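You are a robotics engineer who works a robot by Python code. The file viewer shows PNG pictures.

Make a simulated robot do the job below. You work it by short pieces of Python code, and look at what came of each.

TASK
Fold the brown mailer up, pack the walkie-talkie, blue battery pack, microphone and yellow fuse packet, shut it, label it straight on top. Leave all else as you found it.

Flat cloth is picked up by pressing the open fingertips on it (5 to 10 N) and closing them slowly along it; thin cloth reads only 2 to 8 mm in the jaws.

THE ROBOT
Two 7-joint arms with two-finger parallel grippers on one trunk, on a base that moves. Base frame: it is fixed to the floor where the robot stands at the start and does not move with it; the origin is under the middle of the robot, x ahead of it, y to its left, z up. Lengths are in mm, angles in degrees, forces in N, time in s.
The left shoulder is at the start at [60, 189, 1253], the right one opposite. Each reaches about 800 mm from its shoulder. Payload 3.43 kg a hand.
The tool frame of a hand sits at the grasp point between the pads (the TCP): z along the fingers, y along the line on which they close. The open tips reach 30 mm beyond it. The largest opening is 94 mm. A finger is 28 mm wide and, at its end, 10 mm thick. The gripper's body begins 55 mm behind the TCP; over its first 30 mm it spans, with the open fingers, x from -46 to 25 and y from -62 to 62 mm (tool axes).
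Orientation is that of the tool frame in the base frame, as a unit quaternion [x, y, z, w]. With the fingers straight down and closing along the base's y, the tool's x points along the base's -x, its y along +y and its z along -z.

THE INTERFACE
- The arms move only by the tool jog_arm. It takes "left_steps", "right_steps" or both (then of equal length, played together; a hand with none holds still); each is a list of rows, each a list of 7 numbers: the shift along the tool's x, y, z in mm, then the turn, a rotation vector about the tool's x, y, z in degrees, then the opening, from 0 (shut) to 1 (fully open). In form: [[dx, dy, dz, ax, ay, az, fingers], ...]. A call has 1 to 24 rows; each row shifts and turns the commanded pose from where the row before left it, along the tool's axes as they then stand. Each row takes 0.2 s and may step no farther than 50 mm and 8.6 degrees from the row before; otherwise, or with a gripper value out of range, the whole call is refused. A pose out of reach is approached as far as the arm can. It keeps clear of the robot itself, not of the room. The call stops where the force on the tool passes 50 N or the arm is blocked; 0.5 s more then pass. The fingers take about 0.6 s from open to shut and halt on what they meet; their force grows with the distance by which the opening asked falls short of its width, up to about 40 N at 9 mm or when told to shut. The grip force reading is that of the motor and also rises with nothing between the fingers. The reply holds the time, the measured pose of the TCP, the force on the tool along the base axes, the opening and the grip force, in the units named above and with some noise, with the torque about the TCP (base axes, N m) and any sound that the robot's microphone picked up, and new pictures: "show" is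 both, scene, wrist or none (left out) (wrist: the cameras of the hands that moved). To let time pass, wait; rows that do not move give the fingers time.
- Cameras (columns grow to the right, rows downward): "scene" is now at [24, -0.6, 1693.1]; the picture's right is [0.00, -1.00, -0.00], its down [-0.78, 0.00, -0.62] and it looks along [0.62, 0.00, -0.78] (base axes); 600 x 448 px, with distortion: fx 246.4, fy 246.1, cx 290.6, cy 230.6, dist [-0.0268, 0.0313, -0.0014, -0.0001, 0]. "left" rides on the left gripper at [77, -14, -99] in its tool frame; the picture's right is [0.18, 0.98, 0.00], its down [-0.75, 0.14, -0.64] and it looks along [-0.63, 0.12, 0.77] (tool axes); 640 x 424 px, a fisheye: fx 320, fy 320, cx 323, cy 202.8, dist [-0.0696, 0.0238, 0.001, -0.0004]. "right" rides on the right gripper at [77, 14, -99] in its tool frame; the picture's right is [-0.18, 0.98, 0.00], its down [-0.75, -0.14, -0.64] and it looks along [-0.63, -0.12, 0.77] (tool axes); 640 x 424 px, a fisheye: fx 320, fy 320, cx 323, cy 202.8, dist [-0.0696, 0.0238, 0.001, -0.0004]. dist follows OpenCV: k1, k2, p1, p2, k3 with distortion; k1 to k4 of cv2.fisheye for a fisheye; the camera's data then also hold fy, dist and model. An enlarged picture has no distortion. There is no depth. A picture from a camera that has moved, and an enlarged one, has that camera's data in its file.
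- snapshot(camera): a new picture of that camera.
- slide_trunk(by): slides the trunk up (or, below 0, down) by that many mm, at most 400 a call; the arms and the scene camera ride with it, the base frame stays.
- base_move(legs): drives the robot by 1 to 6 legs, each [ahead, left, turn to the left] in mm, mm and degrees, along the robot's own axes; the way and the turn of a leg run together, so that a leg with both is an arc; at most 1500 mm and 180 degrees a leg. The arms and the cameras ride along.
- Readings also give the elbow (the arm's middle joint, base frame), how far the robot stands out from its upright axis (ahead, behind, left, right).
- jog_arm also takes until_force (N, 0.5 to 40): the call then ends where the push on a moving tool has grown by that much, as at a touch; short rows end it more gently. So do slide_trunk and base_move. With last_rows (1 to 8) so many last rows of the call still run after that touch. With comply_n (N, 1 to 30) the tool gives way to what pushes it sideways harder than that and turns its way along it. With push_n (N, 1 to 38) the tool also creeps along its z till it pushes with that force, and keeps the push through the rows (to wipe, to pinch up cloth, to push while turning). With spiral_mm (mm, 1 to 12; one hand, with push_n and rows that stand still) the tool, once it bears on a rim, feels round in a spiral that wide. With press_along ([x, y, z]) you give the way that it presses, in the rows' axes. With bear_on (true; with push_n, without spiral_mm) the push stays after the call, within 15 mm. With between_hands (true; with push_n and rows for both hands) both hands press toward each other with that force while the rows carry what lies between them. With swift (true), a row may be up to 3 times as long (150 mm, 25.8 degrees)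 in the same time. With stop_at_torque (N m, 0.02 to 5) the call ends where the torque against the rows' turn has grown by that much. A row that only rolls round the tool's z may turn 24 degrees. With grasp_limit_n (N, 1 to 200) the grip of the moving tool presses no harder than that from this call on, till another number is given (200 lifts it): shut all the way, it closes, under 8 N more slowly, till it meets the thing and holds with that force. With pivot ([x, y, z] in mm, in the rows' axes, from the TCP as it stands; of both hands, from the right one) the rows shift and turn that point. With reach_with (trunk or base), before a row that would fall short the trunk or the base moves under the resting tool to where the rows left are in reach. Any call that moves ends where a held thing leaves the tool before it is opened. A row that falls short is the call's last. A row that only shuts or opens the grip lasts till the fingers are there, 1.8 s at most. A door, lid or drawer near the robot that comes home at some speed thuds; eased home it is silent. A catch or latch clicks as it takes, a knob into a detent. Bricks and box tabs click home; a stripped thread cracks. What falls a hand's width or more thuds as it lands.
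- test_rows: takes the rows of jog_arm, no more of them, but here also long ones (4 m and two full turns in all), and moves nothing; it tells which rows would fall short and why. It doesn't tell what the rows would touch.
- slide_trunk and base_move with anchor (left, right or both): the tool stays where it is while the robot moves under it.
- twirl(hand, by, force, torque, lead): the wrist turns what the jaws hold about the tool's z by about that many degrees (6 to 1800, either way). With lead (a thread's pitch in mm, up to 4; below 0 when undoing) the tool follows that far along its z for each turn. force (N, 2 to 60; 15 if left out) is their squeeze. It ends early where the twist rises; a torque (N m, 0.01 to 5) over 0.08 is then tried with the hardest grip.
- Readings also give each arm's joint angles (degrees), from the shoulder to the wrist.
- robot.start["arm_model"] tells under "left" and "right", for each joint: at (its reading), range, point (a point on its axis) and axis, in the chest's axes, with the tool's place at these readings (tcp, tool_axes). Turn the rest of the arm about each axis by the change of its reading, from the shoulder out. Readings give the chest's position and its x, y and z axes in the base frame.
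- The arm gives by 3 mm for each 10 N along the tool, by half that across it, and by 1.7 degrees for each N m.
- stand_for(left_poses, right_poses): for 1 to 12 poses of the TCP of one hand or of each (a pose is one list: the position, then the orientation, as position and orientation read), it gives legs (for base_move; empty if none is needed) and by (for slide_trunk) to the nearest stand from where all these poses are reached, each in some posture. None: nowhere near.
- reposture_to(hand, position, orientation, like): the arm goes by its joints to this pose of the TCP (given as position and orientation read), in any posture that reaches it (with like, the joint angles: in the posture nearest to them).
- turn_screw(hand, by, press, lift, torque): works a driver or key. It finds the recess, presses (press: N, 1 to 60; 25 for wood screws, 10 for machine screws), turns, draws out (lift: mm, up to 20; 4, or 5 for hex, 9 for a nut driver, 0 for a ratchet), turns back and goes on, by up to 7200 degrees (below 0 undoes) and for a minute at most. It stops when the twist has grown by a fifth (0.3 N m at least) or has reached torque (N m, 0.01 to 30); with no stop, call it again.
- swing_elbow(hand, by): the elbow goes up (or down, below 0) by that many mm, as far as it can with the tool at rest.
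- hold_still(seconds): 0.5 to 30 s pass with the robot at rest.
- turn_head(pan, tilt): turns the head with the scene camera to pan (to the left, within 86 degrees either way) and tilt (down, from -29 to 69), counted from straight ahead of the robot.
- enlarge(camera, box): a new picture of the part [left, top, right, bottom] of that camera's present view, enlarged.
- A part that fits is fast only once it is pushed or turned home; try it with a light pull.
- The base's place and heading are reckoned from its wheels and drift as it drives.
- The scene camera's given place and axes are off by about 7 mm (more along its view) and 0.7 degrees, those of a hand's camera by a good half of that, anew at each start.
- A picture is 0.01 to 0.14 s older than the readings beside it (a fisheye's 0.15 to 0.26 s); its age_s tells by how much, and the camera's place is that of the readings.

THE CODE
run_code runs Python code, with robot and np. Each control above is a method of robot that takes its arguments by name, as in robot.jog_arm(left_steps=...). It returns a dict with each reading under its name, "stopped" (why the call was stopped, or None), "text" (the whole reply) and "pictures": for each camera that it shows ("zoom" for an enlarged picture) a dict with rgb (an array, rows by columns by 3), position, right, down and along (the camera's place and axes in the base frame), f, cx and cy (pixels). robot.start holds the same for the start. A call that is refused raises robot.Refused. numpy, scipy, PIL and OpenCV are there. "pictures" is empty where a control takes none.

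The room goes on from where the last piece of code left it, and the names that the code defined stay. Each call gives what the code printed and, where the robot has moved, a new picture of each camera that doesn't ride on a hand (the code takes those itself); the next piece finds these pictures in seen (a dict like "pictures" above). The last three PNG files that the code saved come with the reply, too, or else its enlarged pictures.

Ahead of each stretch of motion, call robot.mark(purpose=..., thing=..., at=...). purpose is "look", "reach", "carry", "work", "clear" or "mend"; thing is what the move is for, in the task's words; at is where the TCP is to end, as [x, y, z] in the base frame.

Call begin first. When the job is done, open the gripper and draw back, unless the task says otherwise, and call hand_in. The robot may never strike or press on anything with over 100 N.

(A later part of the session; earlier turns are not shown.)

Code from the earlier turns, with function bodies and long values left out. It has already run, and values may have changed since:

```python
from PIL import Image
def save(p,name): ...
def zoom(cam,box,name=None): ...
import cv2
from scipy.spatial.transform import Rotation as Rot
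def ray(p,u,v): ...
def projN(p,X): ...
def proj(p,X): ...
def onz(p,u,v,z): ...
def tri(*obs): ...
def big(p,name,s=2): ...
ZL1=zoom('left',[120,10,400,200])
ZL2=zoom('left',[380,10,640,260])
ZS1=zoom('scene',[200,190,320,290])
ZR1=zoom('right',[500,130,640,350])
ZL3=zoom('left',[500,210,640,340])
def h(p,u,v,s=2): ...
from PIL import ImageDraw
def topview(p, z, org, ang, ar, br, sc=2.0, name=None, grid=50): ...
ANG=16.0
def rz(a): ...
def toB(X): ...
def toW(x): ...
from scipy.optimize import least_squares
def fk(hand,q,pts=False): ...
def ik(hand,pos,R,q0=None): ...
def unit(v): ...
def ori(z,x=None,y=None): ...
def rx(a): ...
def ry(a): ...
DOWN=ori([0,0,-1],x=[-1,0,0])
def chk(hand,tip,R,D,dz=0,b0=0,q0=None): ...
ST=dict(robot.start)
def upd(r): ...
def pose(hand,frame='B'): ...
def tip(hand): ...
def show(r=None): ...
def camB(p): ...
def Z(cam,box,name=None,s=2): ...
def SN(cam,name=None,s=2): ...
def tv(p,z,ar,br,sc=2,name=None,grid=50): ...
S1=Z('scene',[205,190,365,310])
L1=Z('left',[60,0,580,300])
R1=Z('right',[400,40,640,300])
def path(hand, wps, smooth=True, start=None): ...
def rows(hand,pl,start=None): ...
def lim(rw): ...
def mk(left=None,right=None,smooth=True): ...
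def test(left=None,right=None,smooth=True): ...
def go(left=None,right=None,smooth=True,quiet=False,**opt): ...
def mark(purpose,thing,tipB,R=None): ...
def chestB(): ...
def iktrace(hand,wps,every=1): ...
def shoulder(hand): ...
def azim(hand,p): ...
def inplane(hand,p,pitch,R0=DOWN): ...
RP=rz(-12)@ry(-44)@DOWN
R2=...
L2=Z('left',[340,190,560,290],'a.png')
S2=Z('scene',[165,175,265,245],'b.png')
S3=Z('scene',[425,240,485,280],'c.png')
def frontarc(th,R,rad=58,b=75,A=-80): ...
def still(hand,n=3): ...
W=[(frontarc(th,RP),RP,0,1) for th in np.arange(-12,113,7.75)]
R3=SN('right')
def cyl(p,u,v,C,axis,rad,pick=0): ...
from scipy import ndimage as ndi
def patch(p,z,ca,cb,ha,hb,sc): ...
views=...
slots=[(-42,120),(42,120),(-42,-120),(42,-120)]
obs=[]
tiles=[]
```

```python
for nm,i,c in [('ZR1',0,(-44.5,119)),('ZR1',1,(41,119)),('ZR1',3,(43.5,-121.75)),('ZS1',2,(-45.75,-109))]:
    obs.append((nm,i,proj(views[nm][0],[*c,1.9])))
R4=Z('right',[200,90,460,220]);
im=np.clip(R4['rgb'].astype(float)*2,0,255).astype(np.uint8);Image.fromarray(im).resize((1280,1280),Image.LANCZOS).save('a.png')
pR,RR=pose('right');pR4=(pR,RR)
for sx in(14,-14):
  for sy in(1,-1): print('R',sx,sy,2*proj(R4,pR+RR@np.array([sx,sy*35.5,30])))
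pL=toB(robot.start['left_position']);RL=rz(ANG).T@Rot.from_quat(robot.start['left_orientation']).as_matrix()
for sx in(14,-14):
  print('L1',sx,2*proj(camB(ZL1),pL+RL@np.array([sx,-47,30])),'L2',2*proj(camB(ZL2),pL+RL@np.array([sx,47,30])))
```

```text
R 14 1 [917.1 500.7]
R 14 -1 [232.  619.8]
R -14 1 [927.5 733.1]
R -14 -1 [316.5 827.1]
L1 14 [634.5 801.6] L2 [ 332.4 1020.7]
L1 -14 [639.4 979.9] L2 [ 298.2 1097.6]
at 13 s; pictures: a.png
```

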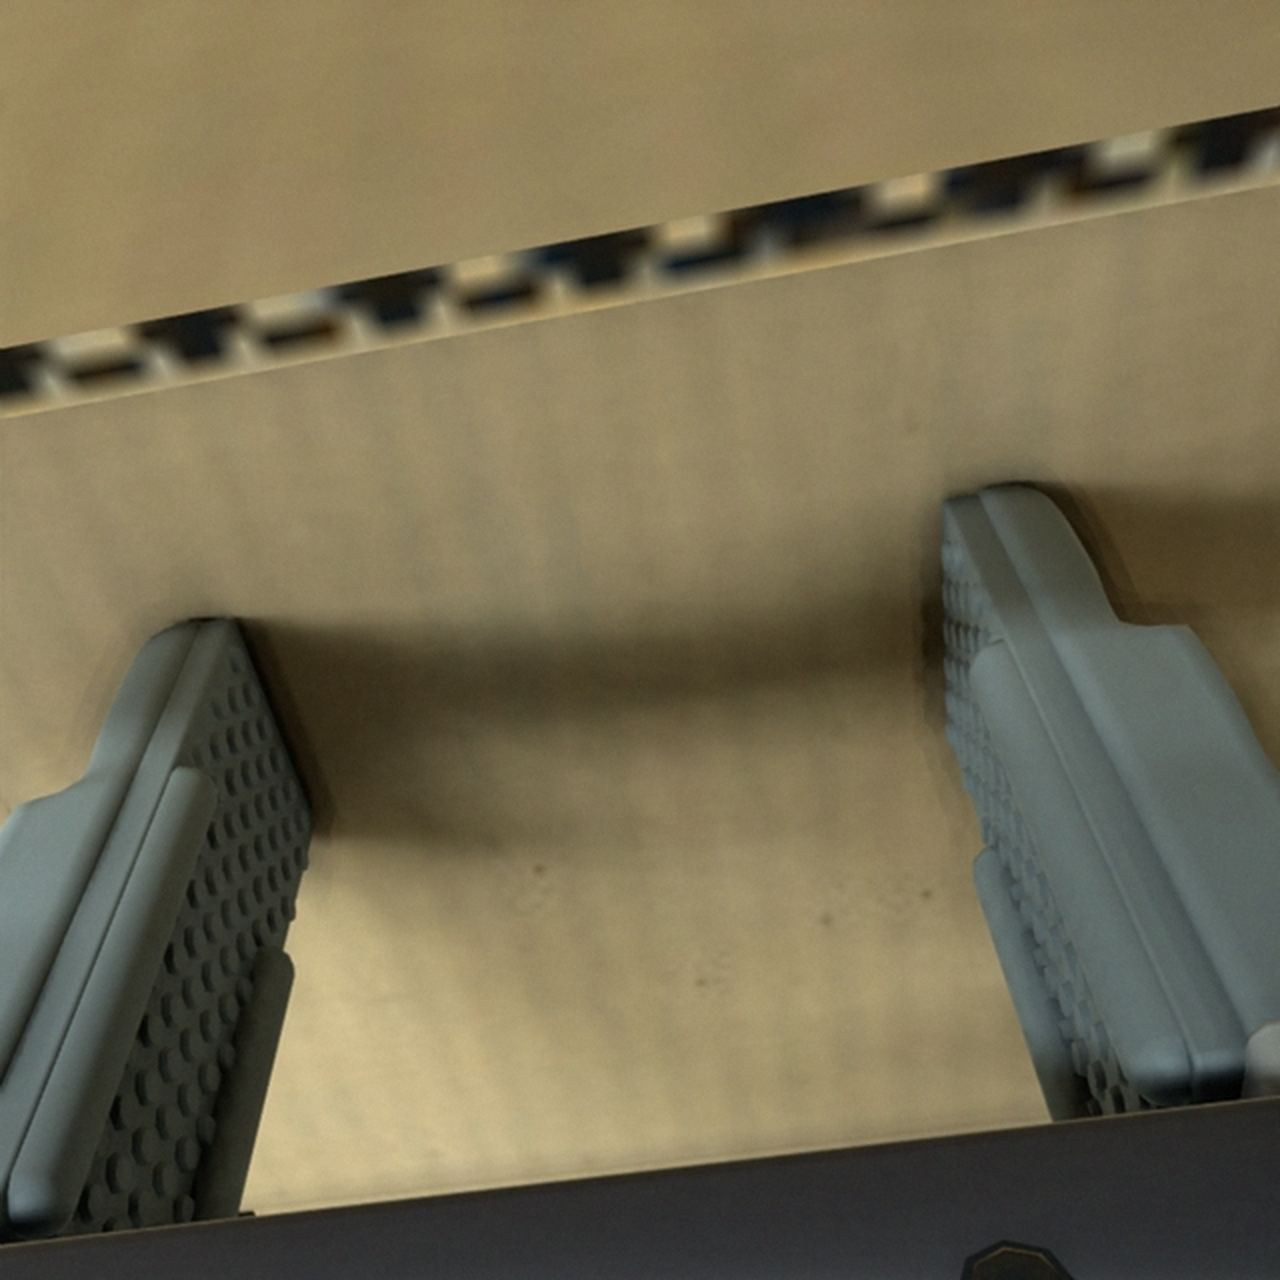

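```python
def corr(p,c):
    q=dict(p);M=np.stack([p['right'],p['down'],p['along']],1)
    q['position']=np.array(p['position'])+M@c[:3]
    M2=M@Rot.from_rotvec(np.radians(c[3:])).as_matrix()
    q['right'],q['down'],q['along']=M2.T;return q
fobs=[(R4,'right',pR4,71.1,1,1,(946,500)),(R4,'right',pR4,71.1,-1,1,(947,735)),(R4,'right',pR4,71.1,1,-1,(237,618)),(R4,'right',pR4,71.1,-1,-1,(313,825)),
 (camB(ZL1),'left',(pL,RL),94.2,1,-1,(651,802)),(camB(ZL1),'left',(pL,RL),94.2,-1,-1,(652,965)),(camB(ZL2),'left',(pL,RL),94.2,1,1,(331,1023)),(camB(ZL2),'left',(pL,RL),94.2,-1,1,(297,1085))]
ci={'left':0,'right':6,'scene':12}
def res(x,verbose=False):
    out=[]
    for nm,i,uv in obs:
        p,cam,st=views[nm];q=corr(p,x[ci[cam]:ci[cam]+6]);a0,b0,ps=x[18+3*st:21+3*st]
        X=rz(ps)@np.array([np.sign(slots[i][0])*x[24],np.sign(slots[i][1])*x[25],0])+[a0,b0,1.9]
        o,d=ray(q,*uv);e=np.cross(X-o,d);out+=list(e/0.6)
        if verbose: print(nm,i,round(np.linalg.norm(e),2),end='; ')
    for p,cam,(pp,R),w,sx,sy,uv in fobs:
        q=corr(p,x[ci[cam]:ci[cam]+6]);X=pp+R@np.array([sx*x[26],sy*(w/2+x[27]),30]);o,d=ray(q,uv[0]/2,uv[1]/2);e=np.cross(X-o,d);out+=list(e/0.6)
        if verbose: print(cam,round(np.linalg.norm(e),2),end='; ')
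    out+=list(x[0:3]/2.5)+list(x[3:6]/.3)+list(x[6:9]/2.5)+list(x[9:12]/.3)+list(x[12:15]/[4,4,8])+list(x[15:18]/.5)+[(x[26]-13.5)/1,x[27]/0.7]
    return np.array(out)
x0=np.zeros(28);x0[24:27]=42,120,14
s=least_squares(res,x0);res(s.x,True);print();print(np.round(s.x,2).tolist())
CAL={k:s.x[v:v+6].copy() for k,v in ci.items()}
```

```text
ZL1 2 0.84; ZL1 3 0.25; ZL2 0 0.32; ZL2 1 0.28; ZL2 2 0.73; ZL2 3 0.2; ZR1 2 0.56; S1 0 0.12; S1 1 0.27; S1 2 0.21; S1 3 0.1; L1 0 0.53; L1 1 0.47; L1 2 0.23; L1 3 0.9; R1 0 1.32; R1 1 1.52; R2 0 1.51; R2 1 1.0; R2 2 0.48; ZR1 0 0.65; ZR1 1 0.24; ZR1 3 0.99; ZS1 2 0.21; right 1.03; right 0.72; right 1.19; right 0.74; left 0.62; left 0.47; left 1.61; left 1.26; 
[-1.28, 0.15, -6.0, -0.94, 0.13, -0.01, -1.49, -1.64, -0.07, -0.53, 0.08, 0.11, 1.64, -0.64, 6.13, 0.42, 0.48, 0.53, 4.89, 0.42, 0.55, 2.68, -1.67, -0.16, 43.28, 121.25, 13.37, 0.7]
at 13 s; pictures: none, as the robot has not moved
```

```python
def Z(cam,box,name=None,s=2,gain=1.0):
    p=corr(camB(zoom(cam,box)),CAL[cam])
    if name: big(dict(rgb=np.clip(p['rgb']*float(gain),0,255).astype(np.uint8)),name,s)
    return p
def SN(cam,name=None,s=2,gain=1.0):
    p=corr(camB(robot.snapshot(camera=cam)['pictures'][cam]),CAL[cam])
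    if name: big(dict(rgb=np.clip(p['rgb']*float(gain),0,255).astype(np.uint8)),name,s)
    return p
S1c=corr(S1,CAL['scene'])
topview(S1c,1.9,(2.7,-1.7),-0.16,(-170,400),(-300,20),2.4,'a.png',grid=20)
R3c=corr(R3,CAL['right'])
for uv in[(1016,127),(600,162),(95,324)]:
    X=cyl(R3c,uv[0]/2,uv[1]/2,[-78.5,0,2],[0,1,0],76);print(X,np.degrees(np.arctan2(X[2]-2,-(X[0]+78.5))))
```

```text
[-57.3 -10.5  75. ] 106.18197769026187
[-58.  -50.6  75.2] 105.64970036112668
[ -59.4 -123.7   75.6] 104.5476660315074
at 13 s; pictures: a.png
```

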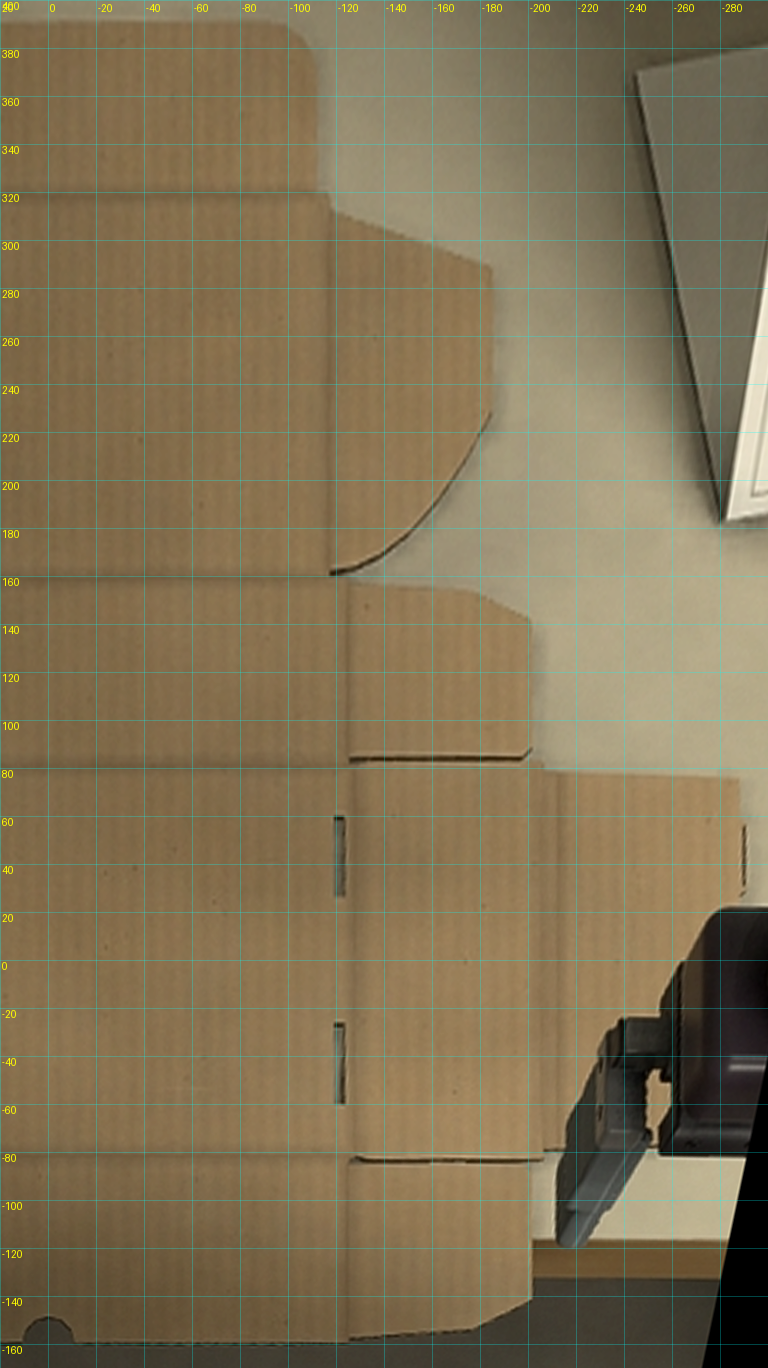

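```python
mark('clear','brown mailer: front wall',frontarc(72,RP),RP)
W=[(frontarc(th,RP),RP,0,1) for th in (104,96,88,80,72)]
r=go(left=W+[(None,None,None,3)],smooth=False)
R5=Z('right',[60,0,600,330],'a.png',gain=1.5);L5=SN('left','b.png',gain=1.5)
```

```text
left_mean force : [-1.37, -0.09, 0.58]
right_mean force : [-2.0, -1.18, 15.1]
right_still pressing with : 15
left joints allow a turn about the tool's z of : [170.0, -170.0]
left tip [-110.4   77.    46.8] z [0.68, -0.15, -0.72] F [-2.3  1.   0.5] T [0.02, 0.02, 0.05] w 0.1 30.9 q [-21.0, 20.0, 77.0, 93.0, 8.0, -54.0, 2.0]
right tip [  4.9 -58.3   1.2] z [0.0, 0.0, -1.0] F [-1.7 -1.9 15.7] T [-0.09, 0.1, -0.22] w 71.1 0.0 q [-17.0, 75.0, -4.0, 79.0, 0.0, 29.0, 17.0]
t 15.5
at 16 s; pictures: scene, a.png, b.png
```

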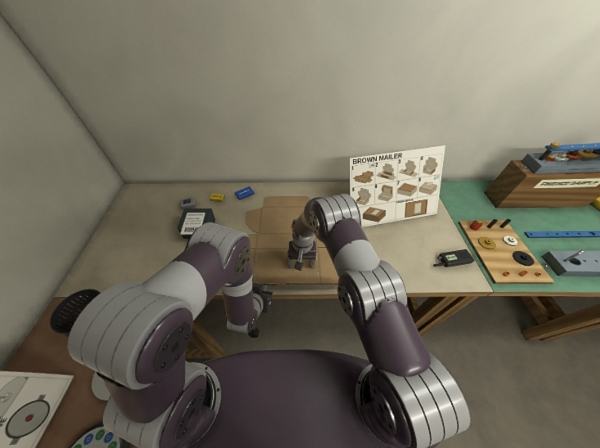

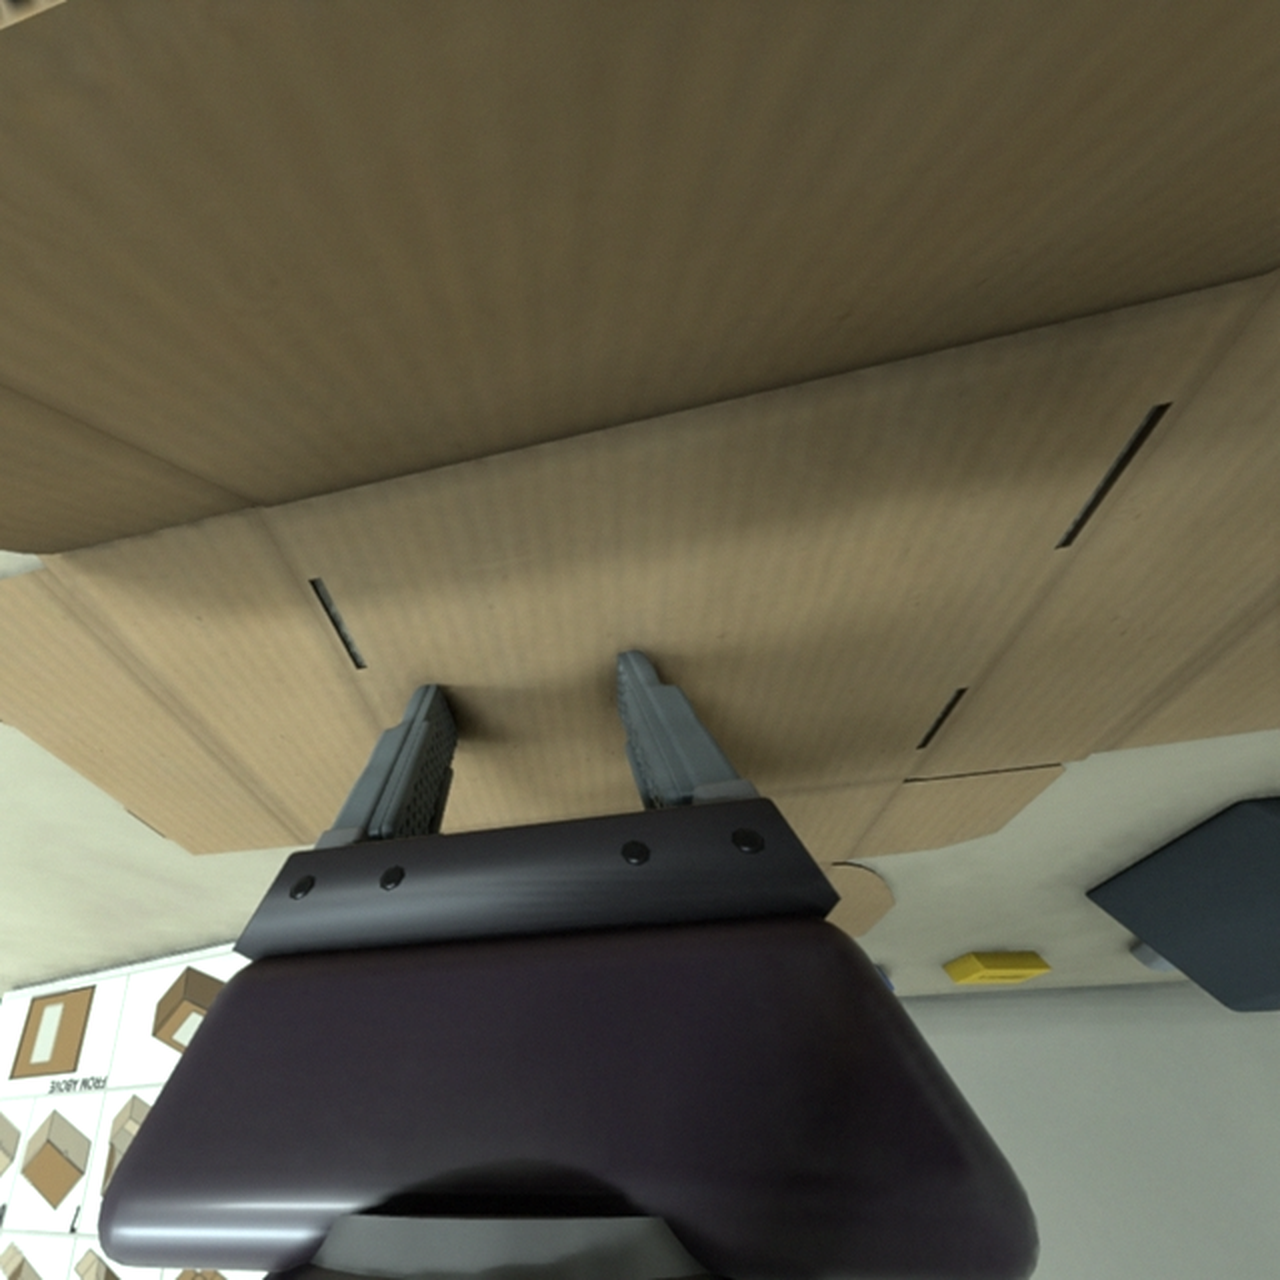

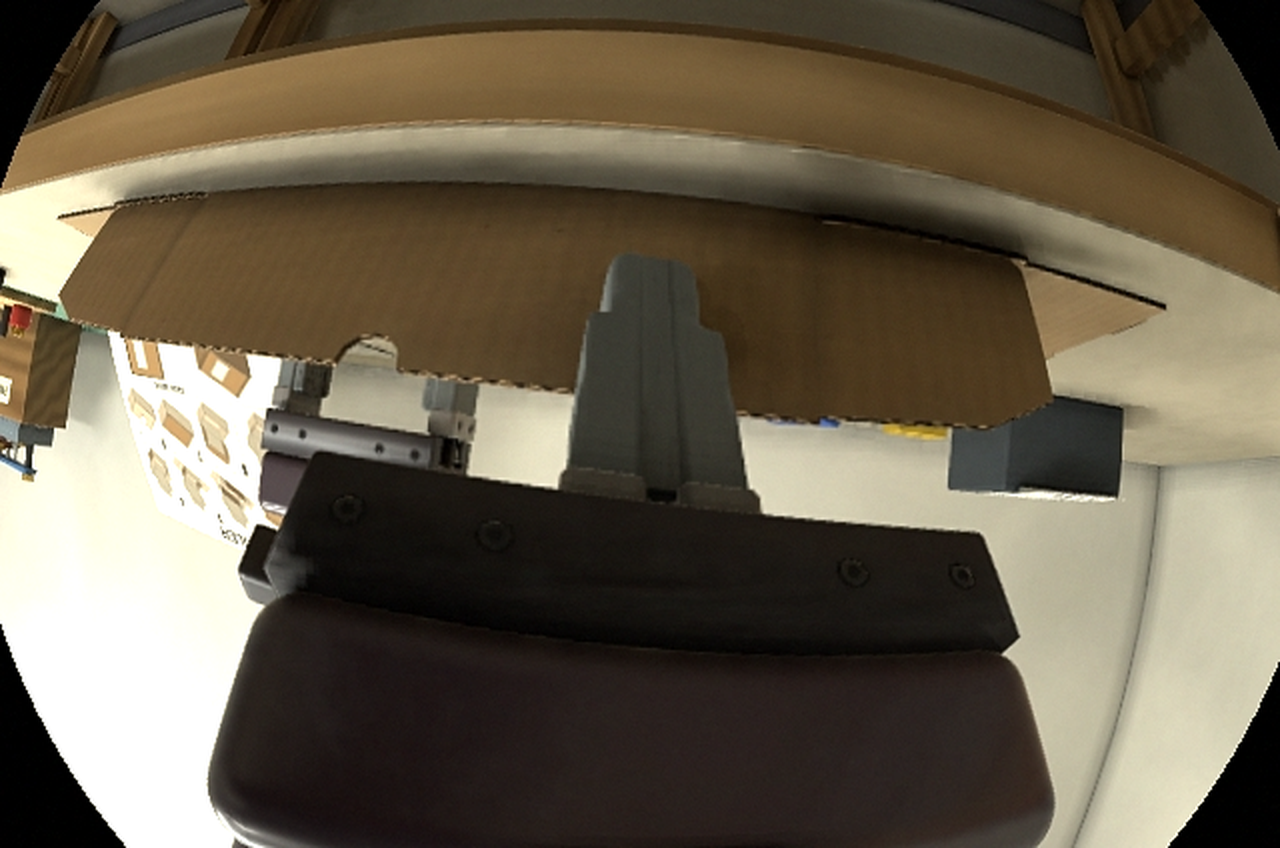

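```python
def Fmean(hand,sec=1.0):
    r=upd(robot.hold_still(seconds=sec))
    k=hand+'_mean force' if hand+'_mean force' in r else hand+'_contact_force'
    return rz(ANG).T@np.array(r[k])
def frontarc(th,R,rad=60,b=77,A=-78.5,off=1.0):
    t=np.radians(th);c=np.array([A-rad*np.cos(t)-off*np.sin(t),b,2+rad*np.sin(t)-off*np.cos(t)])
    return c+14*R[:,0]
def Rf(th): return rz(-12)@ry(-np.interp(th,[100,147],[44,30]))@DOWN
def mom(F,th,rad=60):
    t=np.radians(th);return (F@np.array([-np.sin(t),0,-np.cos(t)]))*rad/1000
mark('work','brown mailer: crease the front wall',frontarc(146,Rf(146)),Rf(146))
W=[(frontarc(th,Rf(th)),Rf(th),0,1) for th in np.linspace(76,146,9)]
r=go(left=W+[(None,None,None,3)],smooth=False)
for i in range(3):
    F=Fmean('left',1.0);print(np.round(F,2).tolist(),round(mom(F,146),3))
R6=SN('right','a.png',gain=1.5);L6=SN('left','b.png',gain=1.5)
```

```text
left_mean force : [-5.95, -2.5, 6.28]
right_mean force : [-0.04, -0.33, 14.03]
right_still pressing with : 15
left joints allow a turn about the tool's z of : [170.0, -180.0]
left tip [-43.   79.4  33.5] z [0.5, -0.09, -0.86] F [-5.9 -0.6  5.8] T [-0.01, -0.03, -0.03] w 0.1 30.3 q [-15.0, 29.0, 62.0, 83.0, 6.0, -23.0, -3.0]
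right tip [  5.  -58.2   1.2] z [0.0, 0.0, -1.0] F [-0.7  0.  13.5] T [-0.11, 0.05, -0.17] w 71.1 0.0 q [-17.0, 75.0, -4.0, 79.0, 0.0, 29.0, 17.0]
t 18.0
[-5.6, -0.82, 5.12] 0.443
[-5.51, -0.97, 5.15] 0.441
[-5.41, -0.77, 4.75] 0.418
at 21 s; pictures: scene, a.png, b.png
```

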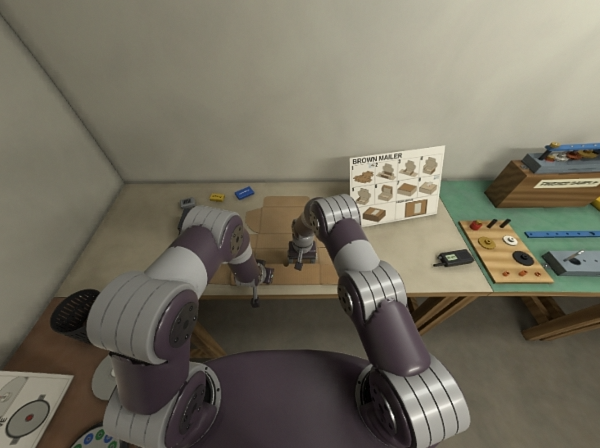

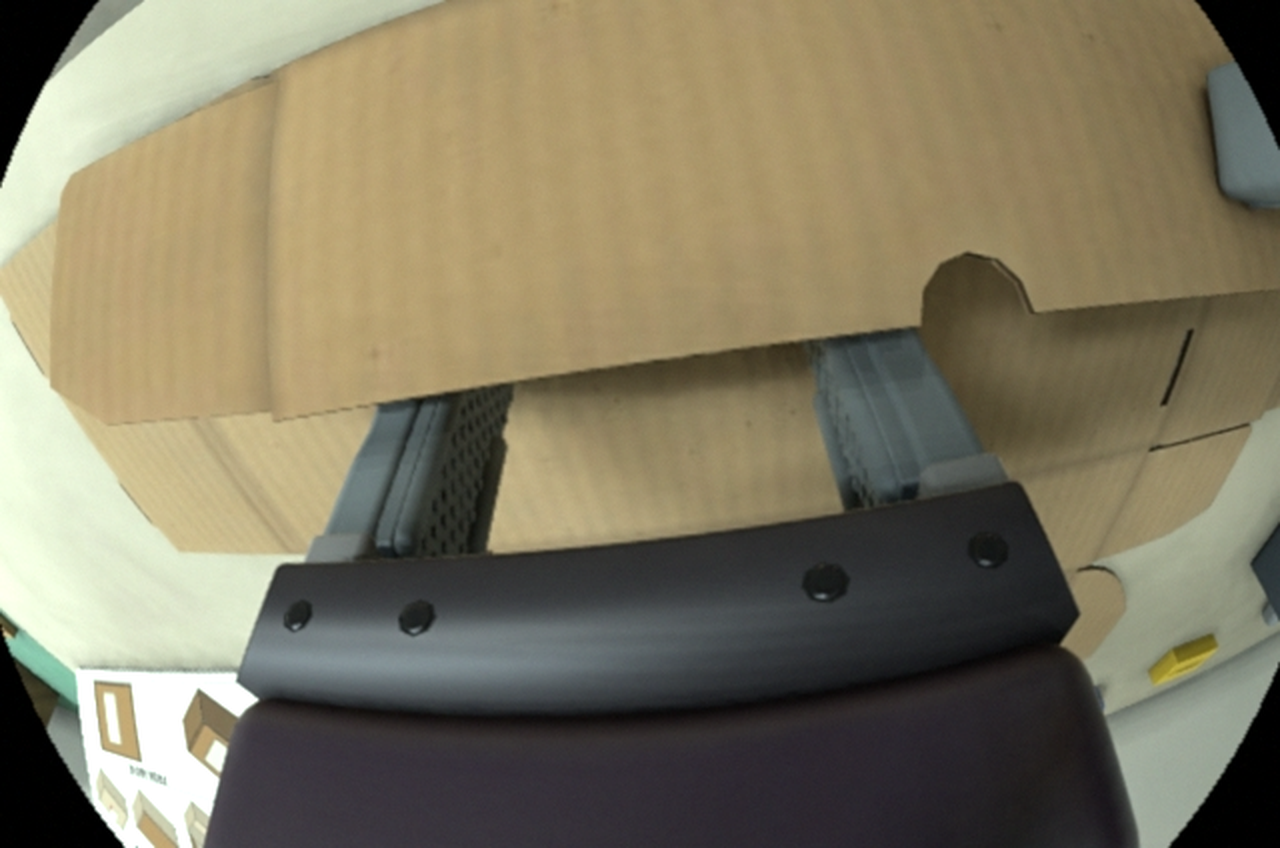

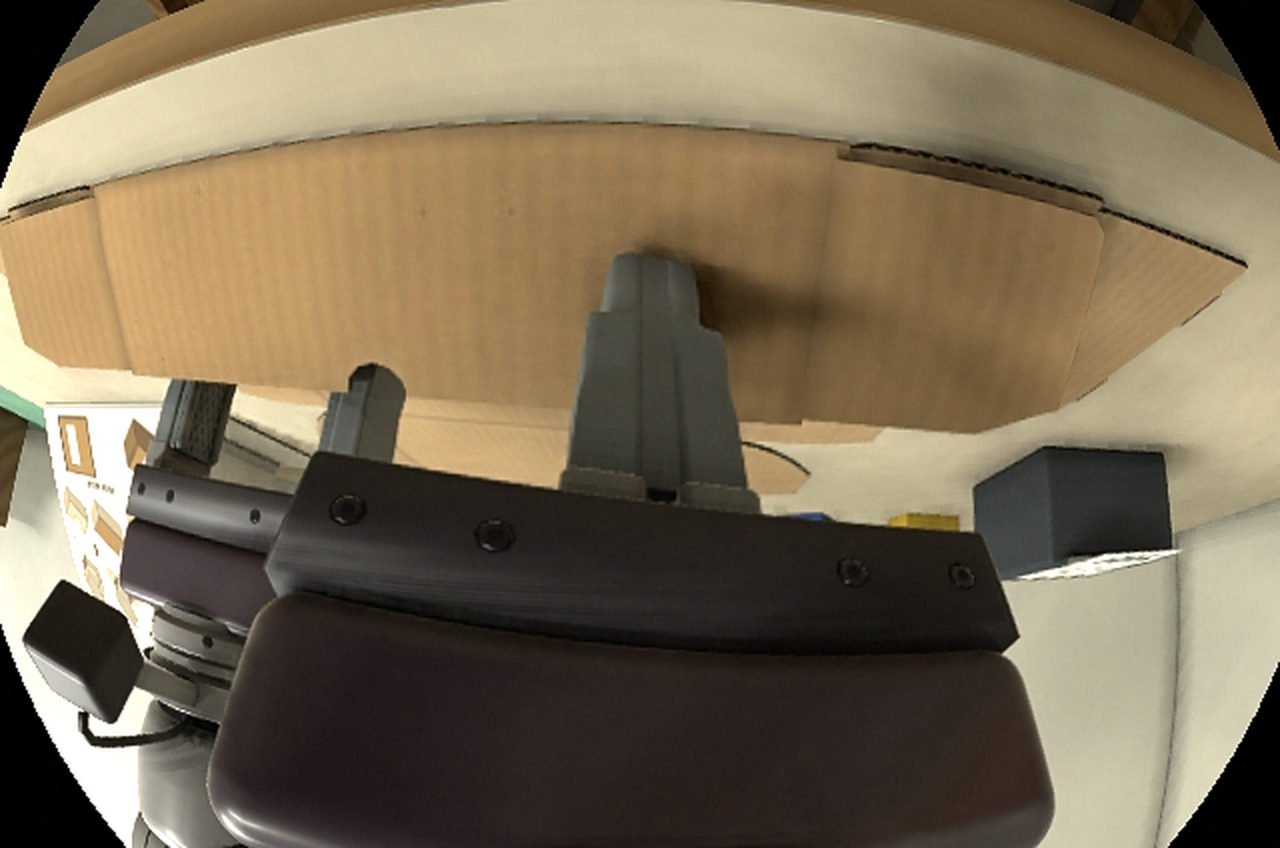

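```python
def wallang(p,uv,A=-78.5,s=2,rad=77,pick=0):
    X=cyl(p,uv[0]/s,uv[1]/s,[A,0,2],[0,1,0],rad,pick);return X,round(float(np.degrees(np.arctan2(X[2]-2,-(X[0]-A)))),1)
print(wallang(R6,(274,421)),wallang(R6,(920,328)))
mark('clear','brown mailer: front wall',frontarc(88,Rf(88)),Rf(88))
W=[(frontarc(th,Rf(th)),Rf(th),0,1) for th in np.linspace(137,88,7)]
r=go(left=W+[(None,None,None,3)],smooth=False)
F=Fmean('left',1.0);print(np.round(F,2).tolist(),round(mom(F,88),3))
R7=SN('right','a.png',gain=1.5);L7=SN('left','b.png',gain=1.5)
```

```text
(array([ -19.6, -125.3,   51.6]), 139.9) (array([-15.5, -10. ,  49.2]), 143.2)
left_mean force : [-0.32, 0.02, -0.07]
right_mean force : [-2.14, -0.74, 15.15]
right_still pressing with : 15
left joints allow a turn about the tool's z of : [170.0, -170.0]
left tip [-89.3  79.4  49.1] z [0.68, -0.15, -0.72] F [-0.5 -0.4 -0.1] T [-0.01, -0.02, -0.01] w 0.1 30.7 q [-18.0, 21.0, 75.0, 91.0, 6.0, -51.0, 1.0]
right tip [  5.1 -58.2   1.2] z [0.0, 0.0, -1.0] F [-2.5 -0.8 15. ] T [-0.06, 0.11, -0.19] w 71.1 0.0 q [-17.0, 75.0, -4.0, 79.0, 0.0, 29.0, 17.0]
t 23.1
[-0.56, -0.25, 0.08] 0.034
at 24 s; pictures: scene, a.png, b.png
```

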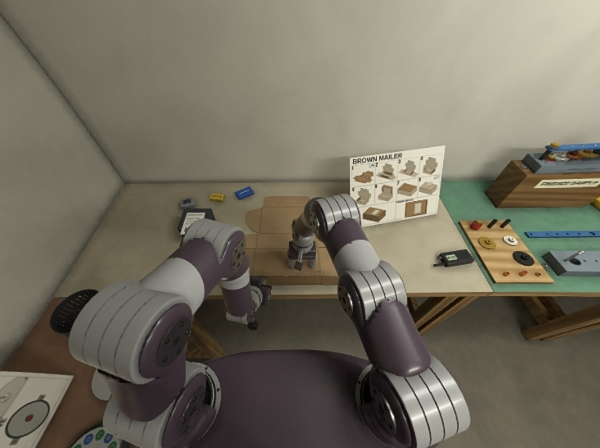

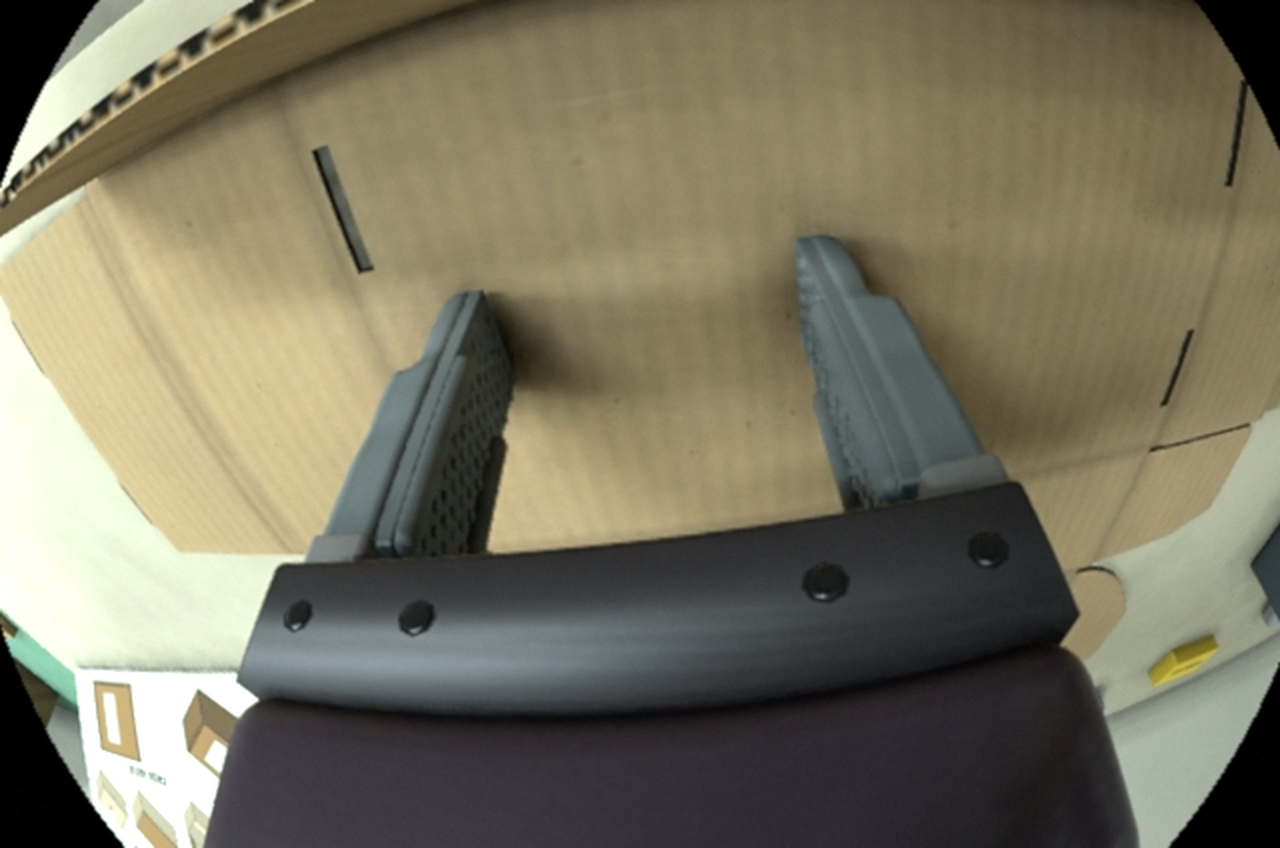

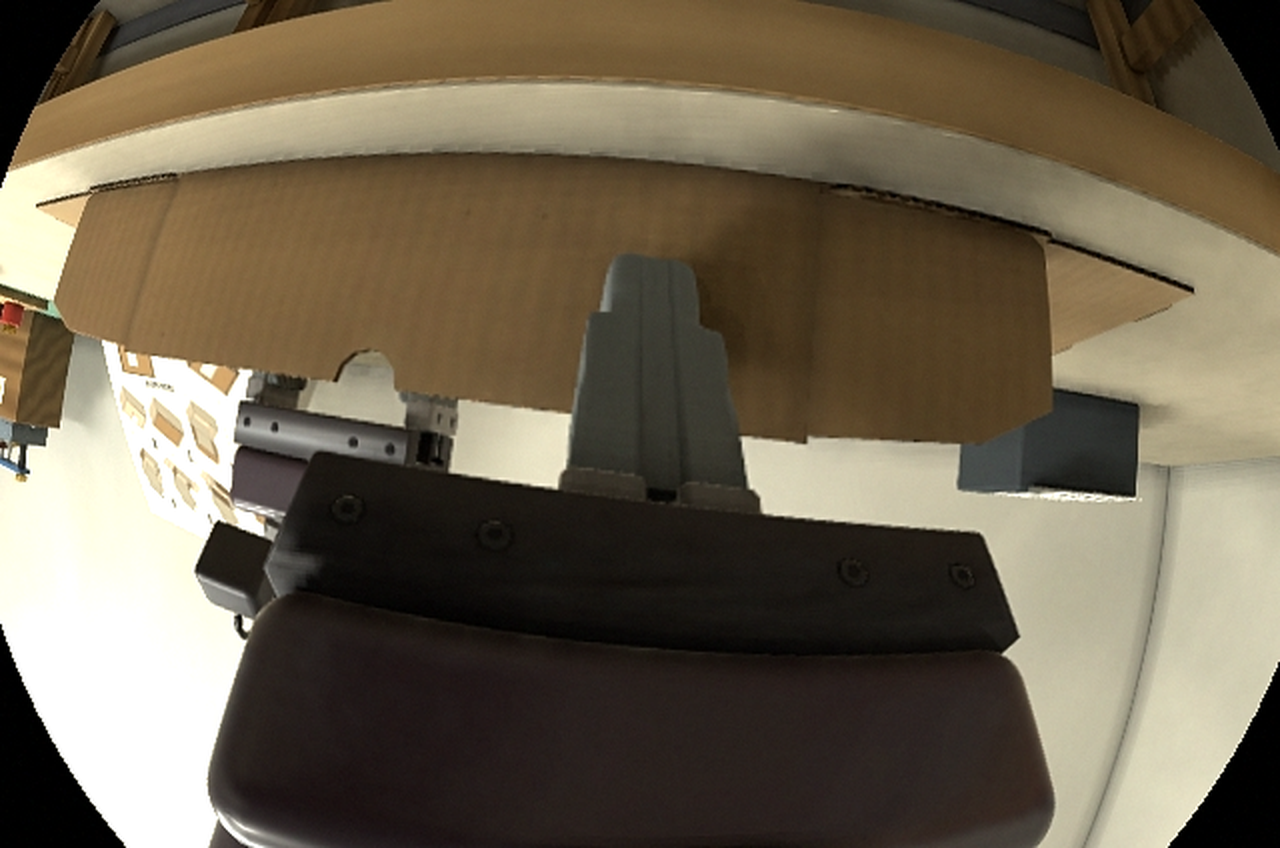

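```python
S2c=corr(S2,CAL['scene']);S3c=corr(S3,CAL['scene'])
for uv in[(550,780),(216,785),(601,552)]: print('bot',onz(S2c,uv[0]/2,uv[1]/2,-1))
for z in(80,90):
    print(z,[onz(S2c,uv[0]/2,uv[1]/2,z) for uv in[(492,655),(143,655),(551,420),(224,425)]])
    print(' label',[onz(S2c,uv[0]/2,uv[1]/2,z+3) for uv in[(174,731),(410,729),(479,471),(261,473)]])
L2c=corr(L2,CAL['left'])
print(tri(h(S2c,143,655),h(L2c,1128,952)),tri(h(S2c,174,731),h(L2c,1143,979)))
ZL3c=corr(camB(ZL3),CAL['left']);ZL3c['position']=ZL3c['position']+[-2.2,-2.1,0]
for a,b in[((174,731),(966,127)),((410,729),(807,135)),((479,471),(673,241)),((261,473),(798,237))]: print(tri(h(S2c,*a),h(ZL3c,*b)))
tv(S2c,18,(300,490),(120,560),2.8,'a.png',grid=20)
tv(S3c,28,(-40,110),(-740,-520),4,'b.png',grid=20)
```

```text
bot [149.3 314.9  -1. ]
bot [149.6 432.1  -1. ]
bot [256.6 315.2  -1. ]
80 [array([139.6, 311.8,  80. ]), array([142.1, 426.6,  80. ]), array([246.9, 311.8,  80. ]), array([246.9, 426.2,  80. ])]
 label [array([107.5, 406.5,  83. ]), array([106.7, 330.9,  83. ]), array([219.9, 331. ,  83. ]), array([220.6, 406. ,  83. ])]
90 [array([131.3, 307.5,  90. ]), array([133.7, 420.8,  90. ]), array([237.1, 307.5,  90. ]), array([237.1, 420.4,  90. ])]
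 label [array([ 99.6, 400.9,  93. ]), array([ 98.8, 326.4,  93. ]), array([210.5, 326.4,  93. ]), array([211.1, 400.4,  93. ])]
(array([145.9, 430. ,  75. ]), [0.5512607154534787, 0.5512607154535297]) (array([112.8, 409.8,  76.6]), [0.28959845442094506, 0.28959845442091736])
(array([112.8, 411.6,  74. ]), [1.5660682592673947, 1.5660682592673822])
(array([112.6, 335.4,  73.7]), [1.247008868619787, 1.247008868619812])
(array([224.3, 334.4,  76.6]), [1.5209912459550243, 1.5209912459550448])
(array([225.1, 409.7,  76.8]), [1.1961044876191904, 1.1961044876193985])
at 24 s; pictures: a.png, b.png
```

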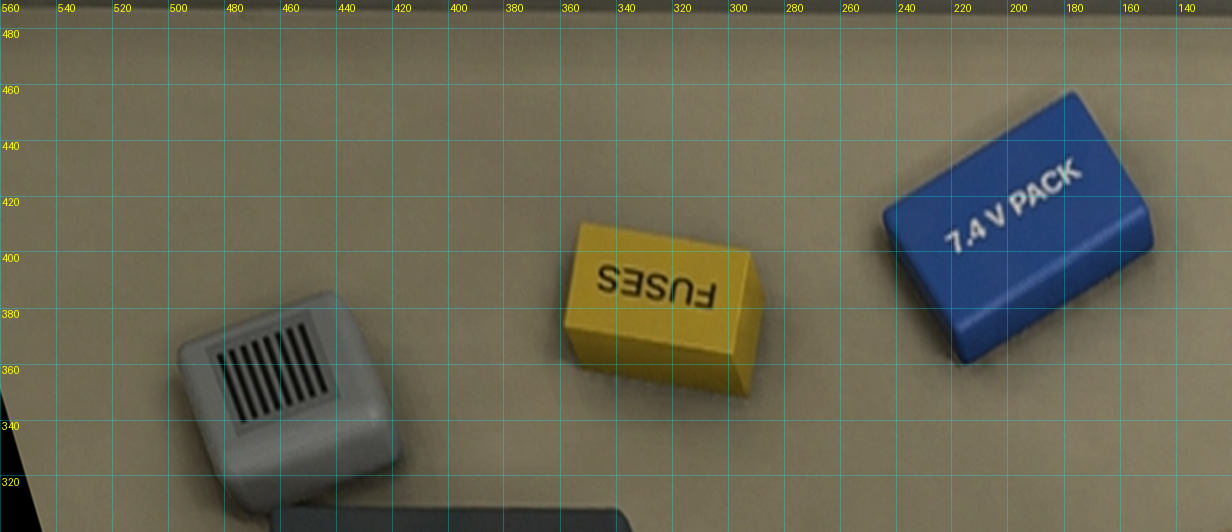

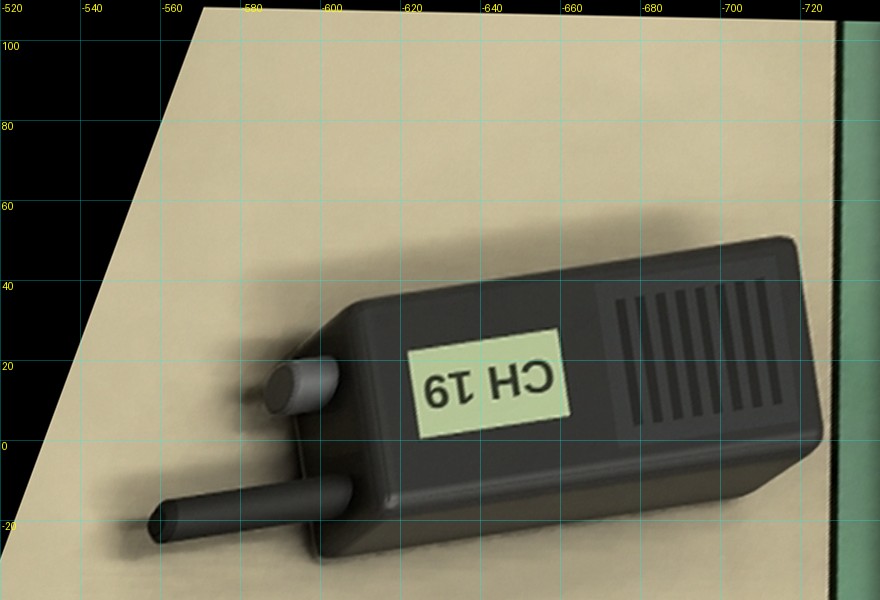

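```python
def boxpts(x,y,z,st=6):
    g=[np.linspace(a,b,max(2,int(abs(b-a)/st)+1)) for a,b in(x,y,z)]
    return np.stack(np.meshgrid(*g,indexing='ij'),-1).reshape(-1,3)
def handpts(hand,w):
    P={}
    P['tip']=np.vstack([boxpts((-14,14),(s*w/2,s*(w/2+10)),(8,30),4) for s in(1,-1)])
    P['finger']=np.vstack([boxpts((-14,14),(s*w/2,s*(w/2+17)),(-55,8),5) for s in(1,-1)])
    P['body']=np.vstack([boxpts((-25,25),(-60,60),(-85,-55)),boxpts((-30,30),(-57,57),(-125,-85)),boxpts((-46,-25),(-22,22),(-100,-58))])
    c=boxpts((-48,48),(-48,48),(-205,-125),8);c=c[np.hypot(c[:,0],c[:,1])<=48]
    s=boxpts((-58,58),(-58,58),(-58,58),8);s=s[np.linalg.norm(s,axis=1)<=58]+[0,0,-205]
    P['wrist']=np.vstack([c,s]);sy=-14 if hand=='left' else 14
    P['cam']=np.vstack([boxpts((64,108),(sy-20,sy+20),(-130,-88)),boxpts((40,75),(-8,8),(-150,-125))])
    return P
BOX=dict(a=2.7,b=-1.7,yaw=-0.16)
def panels(front=80,back=0,lid=0,flap=0,wL=0,wR=0,eFL=0,eFR=0,eBL=0,eBR=0,sL=(0,0,0),sR=(0,0,0),roll=0,B=None):
    # each panel: polygon (n,3) in table frame; hinge at z=0.5 (mid board)
    B=B or BOX;out={}
    def T(R=np.eye(3),t=(0,0,0)): M=np.eye(4);M[:3,:3]=R;M[:3,3]=t;return M
    M0=T(rz(B['yaw']),(B['a'],B['b'],0.5))@T(t=(0,-127.5,0))@T(rx(roll))@T(t=(0,127.5,0))
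    def add(n,M,pts): P=np.c_[np.array(pts,float),np.zeros(len(pts)),np.ones(len(pts))];out[n]=(P@M.T)[:,:3]
    add('base',M0,[(-81.3,-127.5),(81.3,-127.5),(81.3,127.5),(-81.3,127.5)])
    Mf=M0@T(t=(-81.3,0,0))@T(ry(front));add('front',Mf,[(0,-125.5),(0,125.5),(-77.3,125.5),(-77.3,-125.5)])
    Mb=M0@T(t=(81.3,0,0))@T(ry(-back));add('back',Mb,[(0,-125.5),(0,125.5),(78,125.5),(78,-125.5)])
    Ml=Mb@T(t=(78,0,0))@T(ry(-lid));add('lid',Ml,[(0,-117),(0,117),(160,117),(160,-117)])
    add('flap',Ml@T(t=(160,0,0))@T(ry(-flap)),[(0,-112),(0,112),(55,112),(67,107),(71.5,95),(71.5,-95),(67,-107),(55,-112)])
    ear=[(3,0),(3,72),(7,75.5),(60,75.5),(72,51),(76,0)];wing=[(2,0),(5,15),(14,28),(35,46),(68,68),(130,68),(153,0)]
    for s,n,ef,eb,w,sd in((1,'L',eFL,eBL,wL,sL),(-1,'R',eFR,eBR,wR,sR)):
        add('eF'+n,Mf@T(t=(0,s*125.5,0))@T(rx(s*ef)),[(-u,s*v) for u,v in ear])
        add('eB'+n,Mb@T(t=(0,s*125.5,0))@T(rx(s*eb)),[(u,s*v) for u,v in ear])
        add('w'+n,Ml@T(t=(0,s*117,0))@T(rx(s*w)),[(u,s*v) for u,v in wing])
        Mo=M0@T(t=(0,s*127.5,0))@T(rx(s*sd[0]));add('out'+n,Mo,[(-82,0),(82,0),(82,s*78.5),(-82,s*78.5)])
        Mr=Mo@T(t=(0,s*78.5,0))@T(rx(s*sd[1]));add('rim'+n,Mr,[(-79,0),(79,0),(79,s*7),(-79,s*7)])
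        add('in'+n,Mr@T(t=(0,s*7,0))@T(rx(s*sd[2])),[(-78.5,0),(78.5,0),(76,s*75),(-76,s*75)])
    return out
def polydist(P,poly):
    n=unit(np.cross(poly[1]-poly[0],poly[2]-poly[1]));d=(P-poly[0])@n;ins=np.ones(len(P),bool);de=np.full(len(P),1e9)
    for i in range(len(poly)):
        a,b=poly[i],poly[(i+1)%len(poly)];e=b-a;ins&=(np.cross(e,P-a)@n)>=0
        t=np.clip((P-a)@e/(e@e),0,1);de=np.minimum(de,np.linalg.norm(P-a-t[:,None]*e,axis=1))
    return np.where(ins,np.abs(d),de)
CARD=np.array([[184,-280,-1],[274,-685,-1],[428,-651,252],[338,-246,252.]])
def boxdist(P,lo,hi): return np.linalg.norm(np.maximum(np.maximum(np.array(lo)-P,P-np.array(hi)),0),axis=1)
def clear(hand,tp,R,w=0,pan=None,thr=12):
    out={}
    for part,p in handpts(hand,w).items():
        P=p@R.T+(np.array(tp,float)-30*R[:,2])
        ds={'table':boxdist(P,(-113.5,-2000,-30),(490,700,-1)).min(),'disp':min(boxdist(P,(146,313,-1),(257,432,76)).min(),boxdist(P,(112,335,70),(146,411,78)).min()),'card':polydist(P,CARD).min()}
        for n,poly in (pan or {}).items(): ds[n]=polydist(P,poly).min()-1.5
        for n,d in ds.items():
            if d<thr: out[part+'/'+n]=int(round(d))
    return out
def overlay(p,pan,name,s=2,gain=1.4):
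    hh,ww=p['rgb'].shape[:2];I=Image.fromarray(np.clip(p['rgb']*gain,0,255).astype(np.uint8)).resize((ww*s,hh*s),Image.LANCZOS);d=ImageDraw.Draw(I)
    for n,poly in pan.items():
        for i in range(len(poly)):
            X=np.linspace(poly[i],poly[(i+1)%len(poly)],14);X=X[(X-p['position'])@p['along']>5]
            if len(X)>1: d.line([tuple(x) for x in (projN(p,X)+0.5)*s-0.5],fill=(0,255,255),width=1)
    I.save(name)
def side(s,yaw,el):
    # s=+1: left hand pointing to the right; yaw>0 points forward
    y,e=np.radians(yaw),np.radians(el);z=np.array([np.sin(y)*np.cos(e),-s*np.cos(y)*np.cos(e),-np.sin(e)])
    return ori(z,x=[-np.cos(y),-s*np.sin(y),0])
def touch(R,pt,n,w=0,gap=1.5):
    # tip position so that the finger tips' foremost corner along n lies gap short of the plane through pt
    c=np.array([[sx*13.5,sy*(w/2+8),0] for sx in(1,-1) for sy in(1,-1)])@R.T
    return np.array(pt,float)-unit(n)*((c@unit(n)).max()+gap)
def backpt(th,r,b,B=None):
    B=B or BOX;t=np.radians(th)
    return np.array([B['a'],B['b'],0.5])+rz(B['yaw'])@np.array([81.3+r*np.cos(t),b,r*np.sin(t)]),rz(B['yaw'])@np.array([-np.sin(t),0,np.cos(t)])
B2=dict(a=-22,b=-15,yaw=0)
q=np.array(ST['left_joint angles']);rob=np.array([-429+5,-5,391.])
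def ikr(hand,tp,R,q,rob=rob):
    return ik(hand,np.array(tp,float)-30*R[:,2]-rob,R,q)
for tp,R in[([-30,120,110],side(1,55,44)),([60,180,120],side(1,25,42)),([150,185,85],side(1,0,40)),([165,135,55],side(1,0,40)),([165,95,28],side(1,0,38))]:
    q,e=ikr('left',tp,R,q);print(tp,q,round(e,1),clear('left',tp,R,0,panels(roll=14,front=98,B=B2)))
for th,r,yw,el in[(20,105,0,38),(40,105,-5,38),(60,95,-15,38),(80,75,-20,40),(100,62,-20,42),(130,60,-22,45),(157,58,-25,50)]:
    R=side(1,yw,el);pt,n=backpt(th,r,108,B2);tp=touch(R,pt,n)
    q,e=ikr('left',tp,R,q);print(th,tp,q,round(e,1),clear('left',tp,R,0,panels(back=th,lid=min(0,90-th),B=B2),thr=5))
```

```text
[-30, 120, 110] [  9.4  20.2  55.9 114.8 -38.4 -54.   80.7] 0.0 {'finger/eFL': 5, 'body/eFL': 9}
[60, 180, 120] [  23.6   42.5   29.9   89.9 -104.2  -50.   113.6] 0.0 {}
[150, 185, 85] [  19.3   83.3    3.7   43.3 -132.2  -77.2  137.7] 0.0 {}
[165, 135, 55] [  13.8   90.3    1.7   37.6 -129.5  -74.5  141.1] 0.0 {'tip/wL': -1, 'finger/wL': 2}
[165, 95, 28] [  10.2   96.2    0.7   33.6 -125.9  -73.   141.6] 0.0 {'tip/wL': 11, 'finger/lid': 7, 'finger/wL': -1, 'body/eBL': 12, 'body/wL': 5, 'cam/inL': 10}
20 [162.1  93.   25.1] [  10.1   95.3    1.6   34.8 -125.5  -72.2  140.6] 0.0 {'tip/lid': -1, 'tip/wL': -1, 'finger/lid': 3, 'finger/wL': -1}
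40 [149.5  93.   56.3] [   9.9   88.4    3.4   40.4 -127.9  -74.8  138. ] 0.0 {'tip/lid': -1, 'tip/wL': -1, 'finger/lid': -1, 'finger/wL': -1, 'body/wL': -1}
60 [121.6  93.   74.2] [   9.3   85.5    3.7   42.5 -133.3  -80.4  133.8] 0.0 {'tip/lid': -1, 'tip/wL': -1, 'finger/lid': 0, 'finger/wL': -1, 'body/wL': -1}
80 [88.9 93.  71.4] [   8.6   78.     8.6   51.5 -136.3  -76.6  127.2] 0.0 {'tip/back': 0, 'tip/lid': -1, 'tip/wL': 1, 'finger/lid': 0, 'finger/wL': 0, 'body/wL': -1}
100 [63.1 93.  64.1] [   8.5   71.1   13.7   60.4 -135.9  -69.7  122.4] 0.0 {'tip/back': -1, 'tip/lid': 3, 'tip/eBL': 4, 'tip/wL': 4, 'finger/lid': 4, 'finger/wL': 4, 'body/wL': 0}
130 [30.8 93.  54.9] [   7.8   64.9   18.5   68.5 -136.4  -62.8  117.5] 0.0 {'tip/back': -1, 'tip/lid': 4, 'tip/eBL': 3, 'body/wL': 4}
157 [ 9.8 93.  32.4] [   5.9   62.7   21.6   72.3 -137.9  -55.2  114.7] 0.0 {'tip/back': -1, 'tip/lid': 5, 'tip/eBL': 3, 'body/wL': 2}
at 24 s; pictures: none, as the robot has not moved
```

```python
RY=rz(90)@DOWN
Lw=[([-122,85,58],None,0,3),([-124,112,108],side(1,66,45),0,3),([-45,190,128],side(1,27,42),0,6)]
Rw=[([3,-57,55],rz(15)@DOWN,None,3),([-45,-40,112],rz(45)@DOWN,None,4),([-164,15,112],rz(85)@DOWN,0.55,5)]
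iktrace('left',Lw,2)
r=test(Lw,Rw)
if not any('short' in k for k in r):
    mark('reach','brown mailer: front wall and lid',[-164,15,112],DOWN)
    go(Lw,Rw)
    r=upd(robot.base_move(legs=[[85,0,0.6]]));show(r);print(toB([*r['robot x, y, heading'][:2],0]),r['robot x, y, heading'])
    S4=Z('scene',[190,190,390,340],'a.png');R8=Z('right',[60,0,600,330]);overlay(R8,panels(front=76),'b.png')
```

```text
1 [-19.3  20.4  76.2  92.7   6.5 -52.9   1.7] 0.0
3 [-19.8  17.3  77.6  96.7   6.7 -55.2   2.1] 0.0
5 [ -7.6  10.5  72.4 106.8 -10.8 -52.6  57.8] 0.0
7 [  8.3  11.5  66.4 110.7 -33.9 -52.3  83.5] 0.0
9 [ 20.4  18.4  56.3 106.6 -62.6 -46.9  89. ] 0.0
11 [ 25.8  30.   42.9  97.6 -90.7 -46.8 103.3] 0.0
{'left_steps': (12, (np.float64(28.7), np.float64(27.3))), 'right_steps': (12, (np.float64(32.5), np.float64(8.0)))}
every row is in reach
Traceback (most recent call last):
  File "code30", line 9, in <module>
    go(Lw,Rw)
    ~~^^^^^^^
  File "code13", line 35, in go
    r=upd(robot.jog_arm(**kw,**opt))
          ~~~~~~~~~~~~~^^^^^^^^^^^^
Refused: row 4 steps farther than a row can; nothing moved
at 24 s; pictures: scene
```

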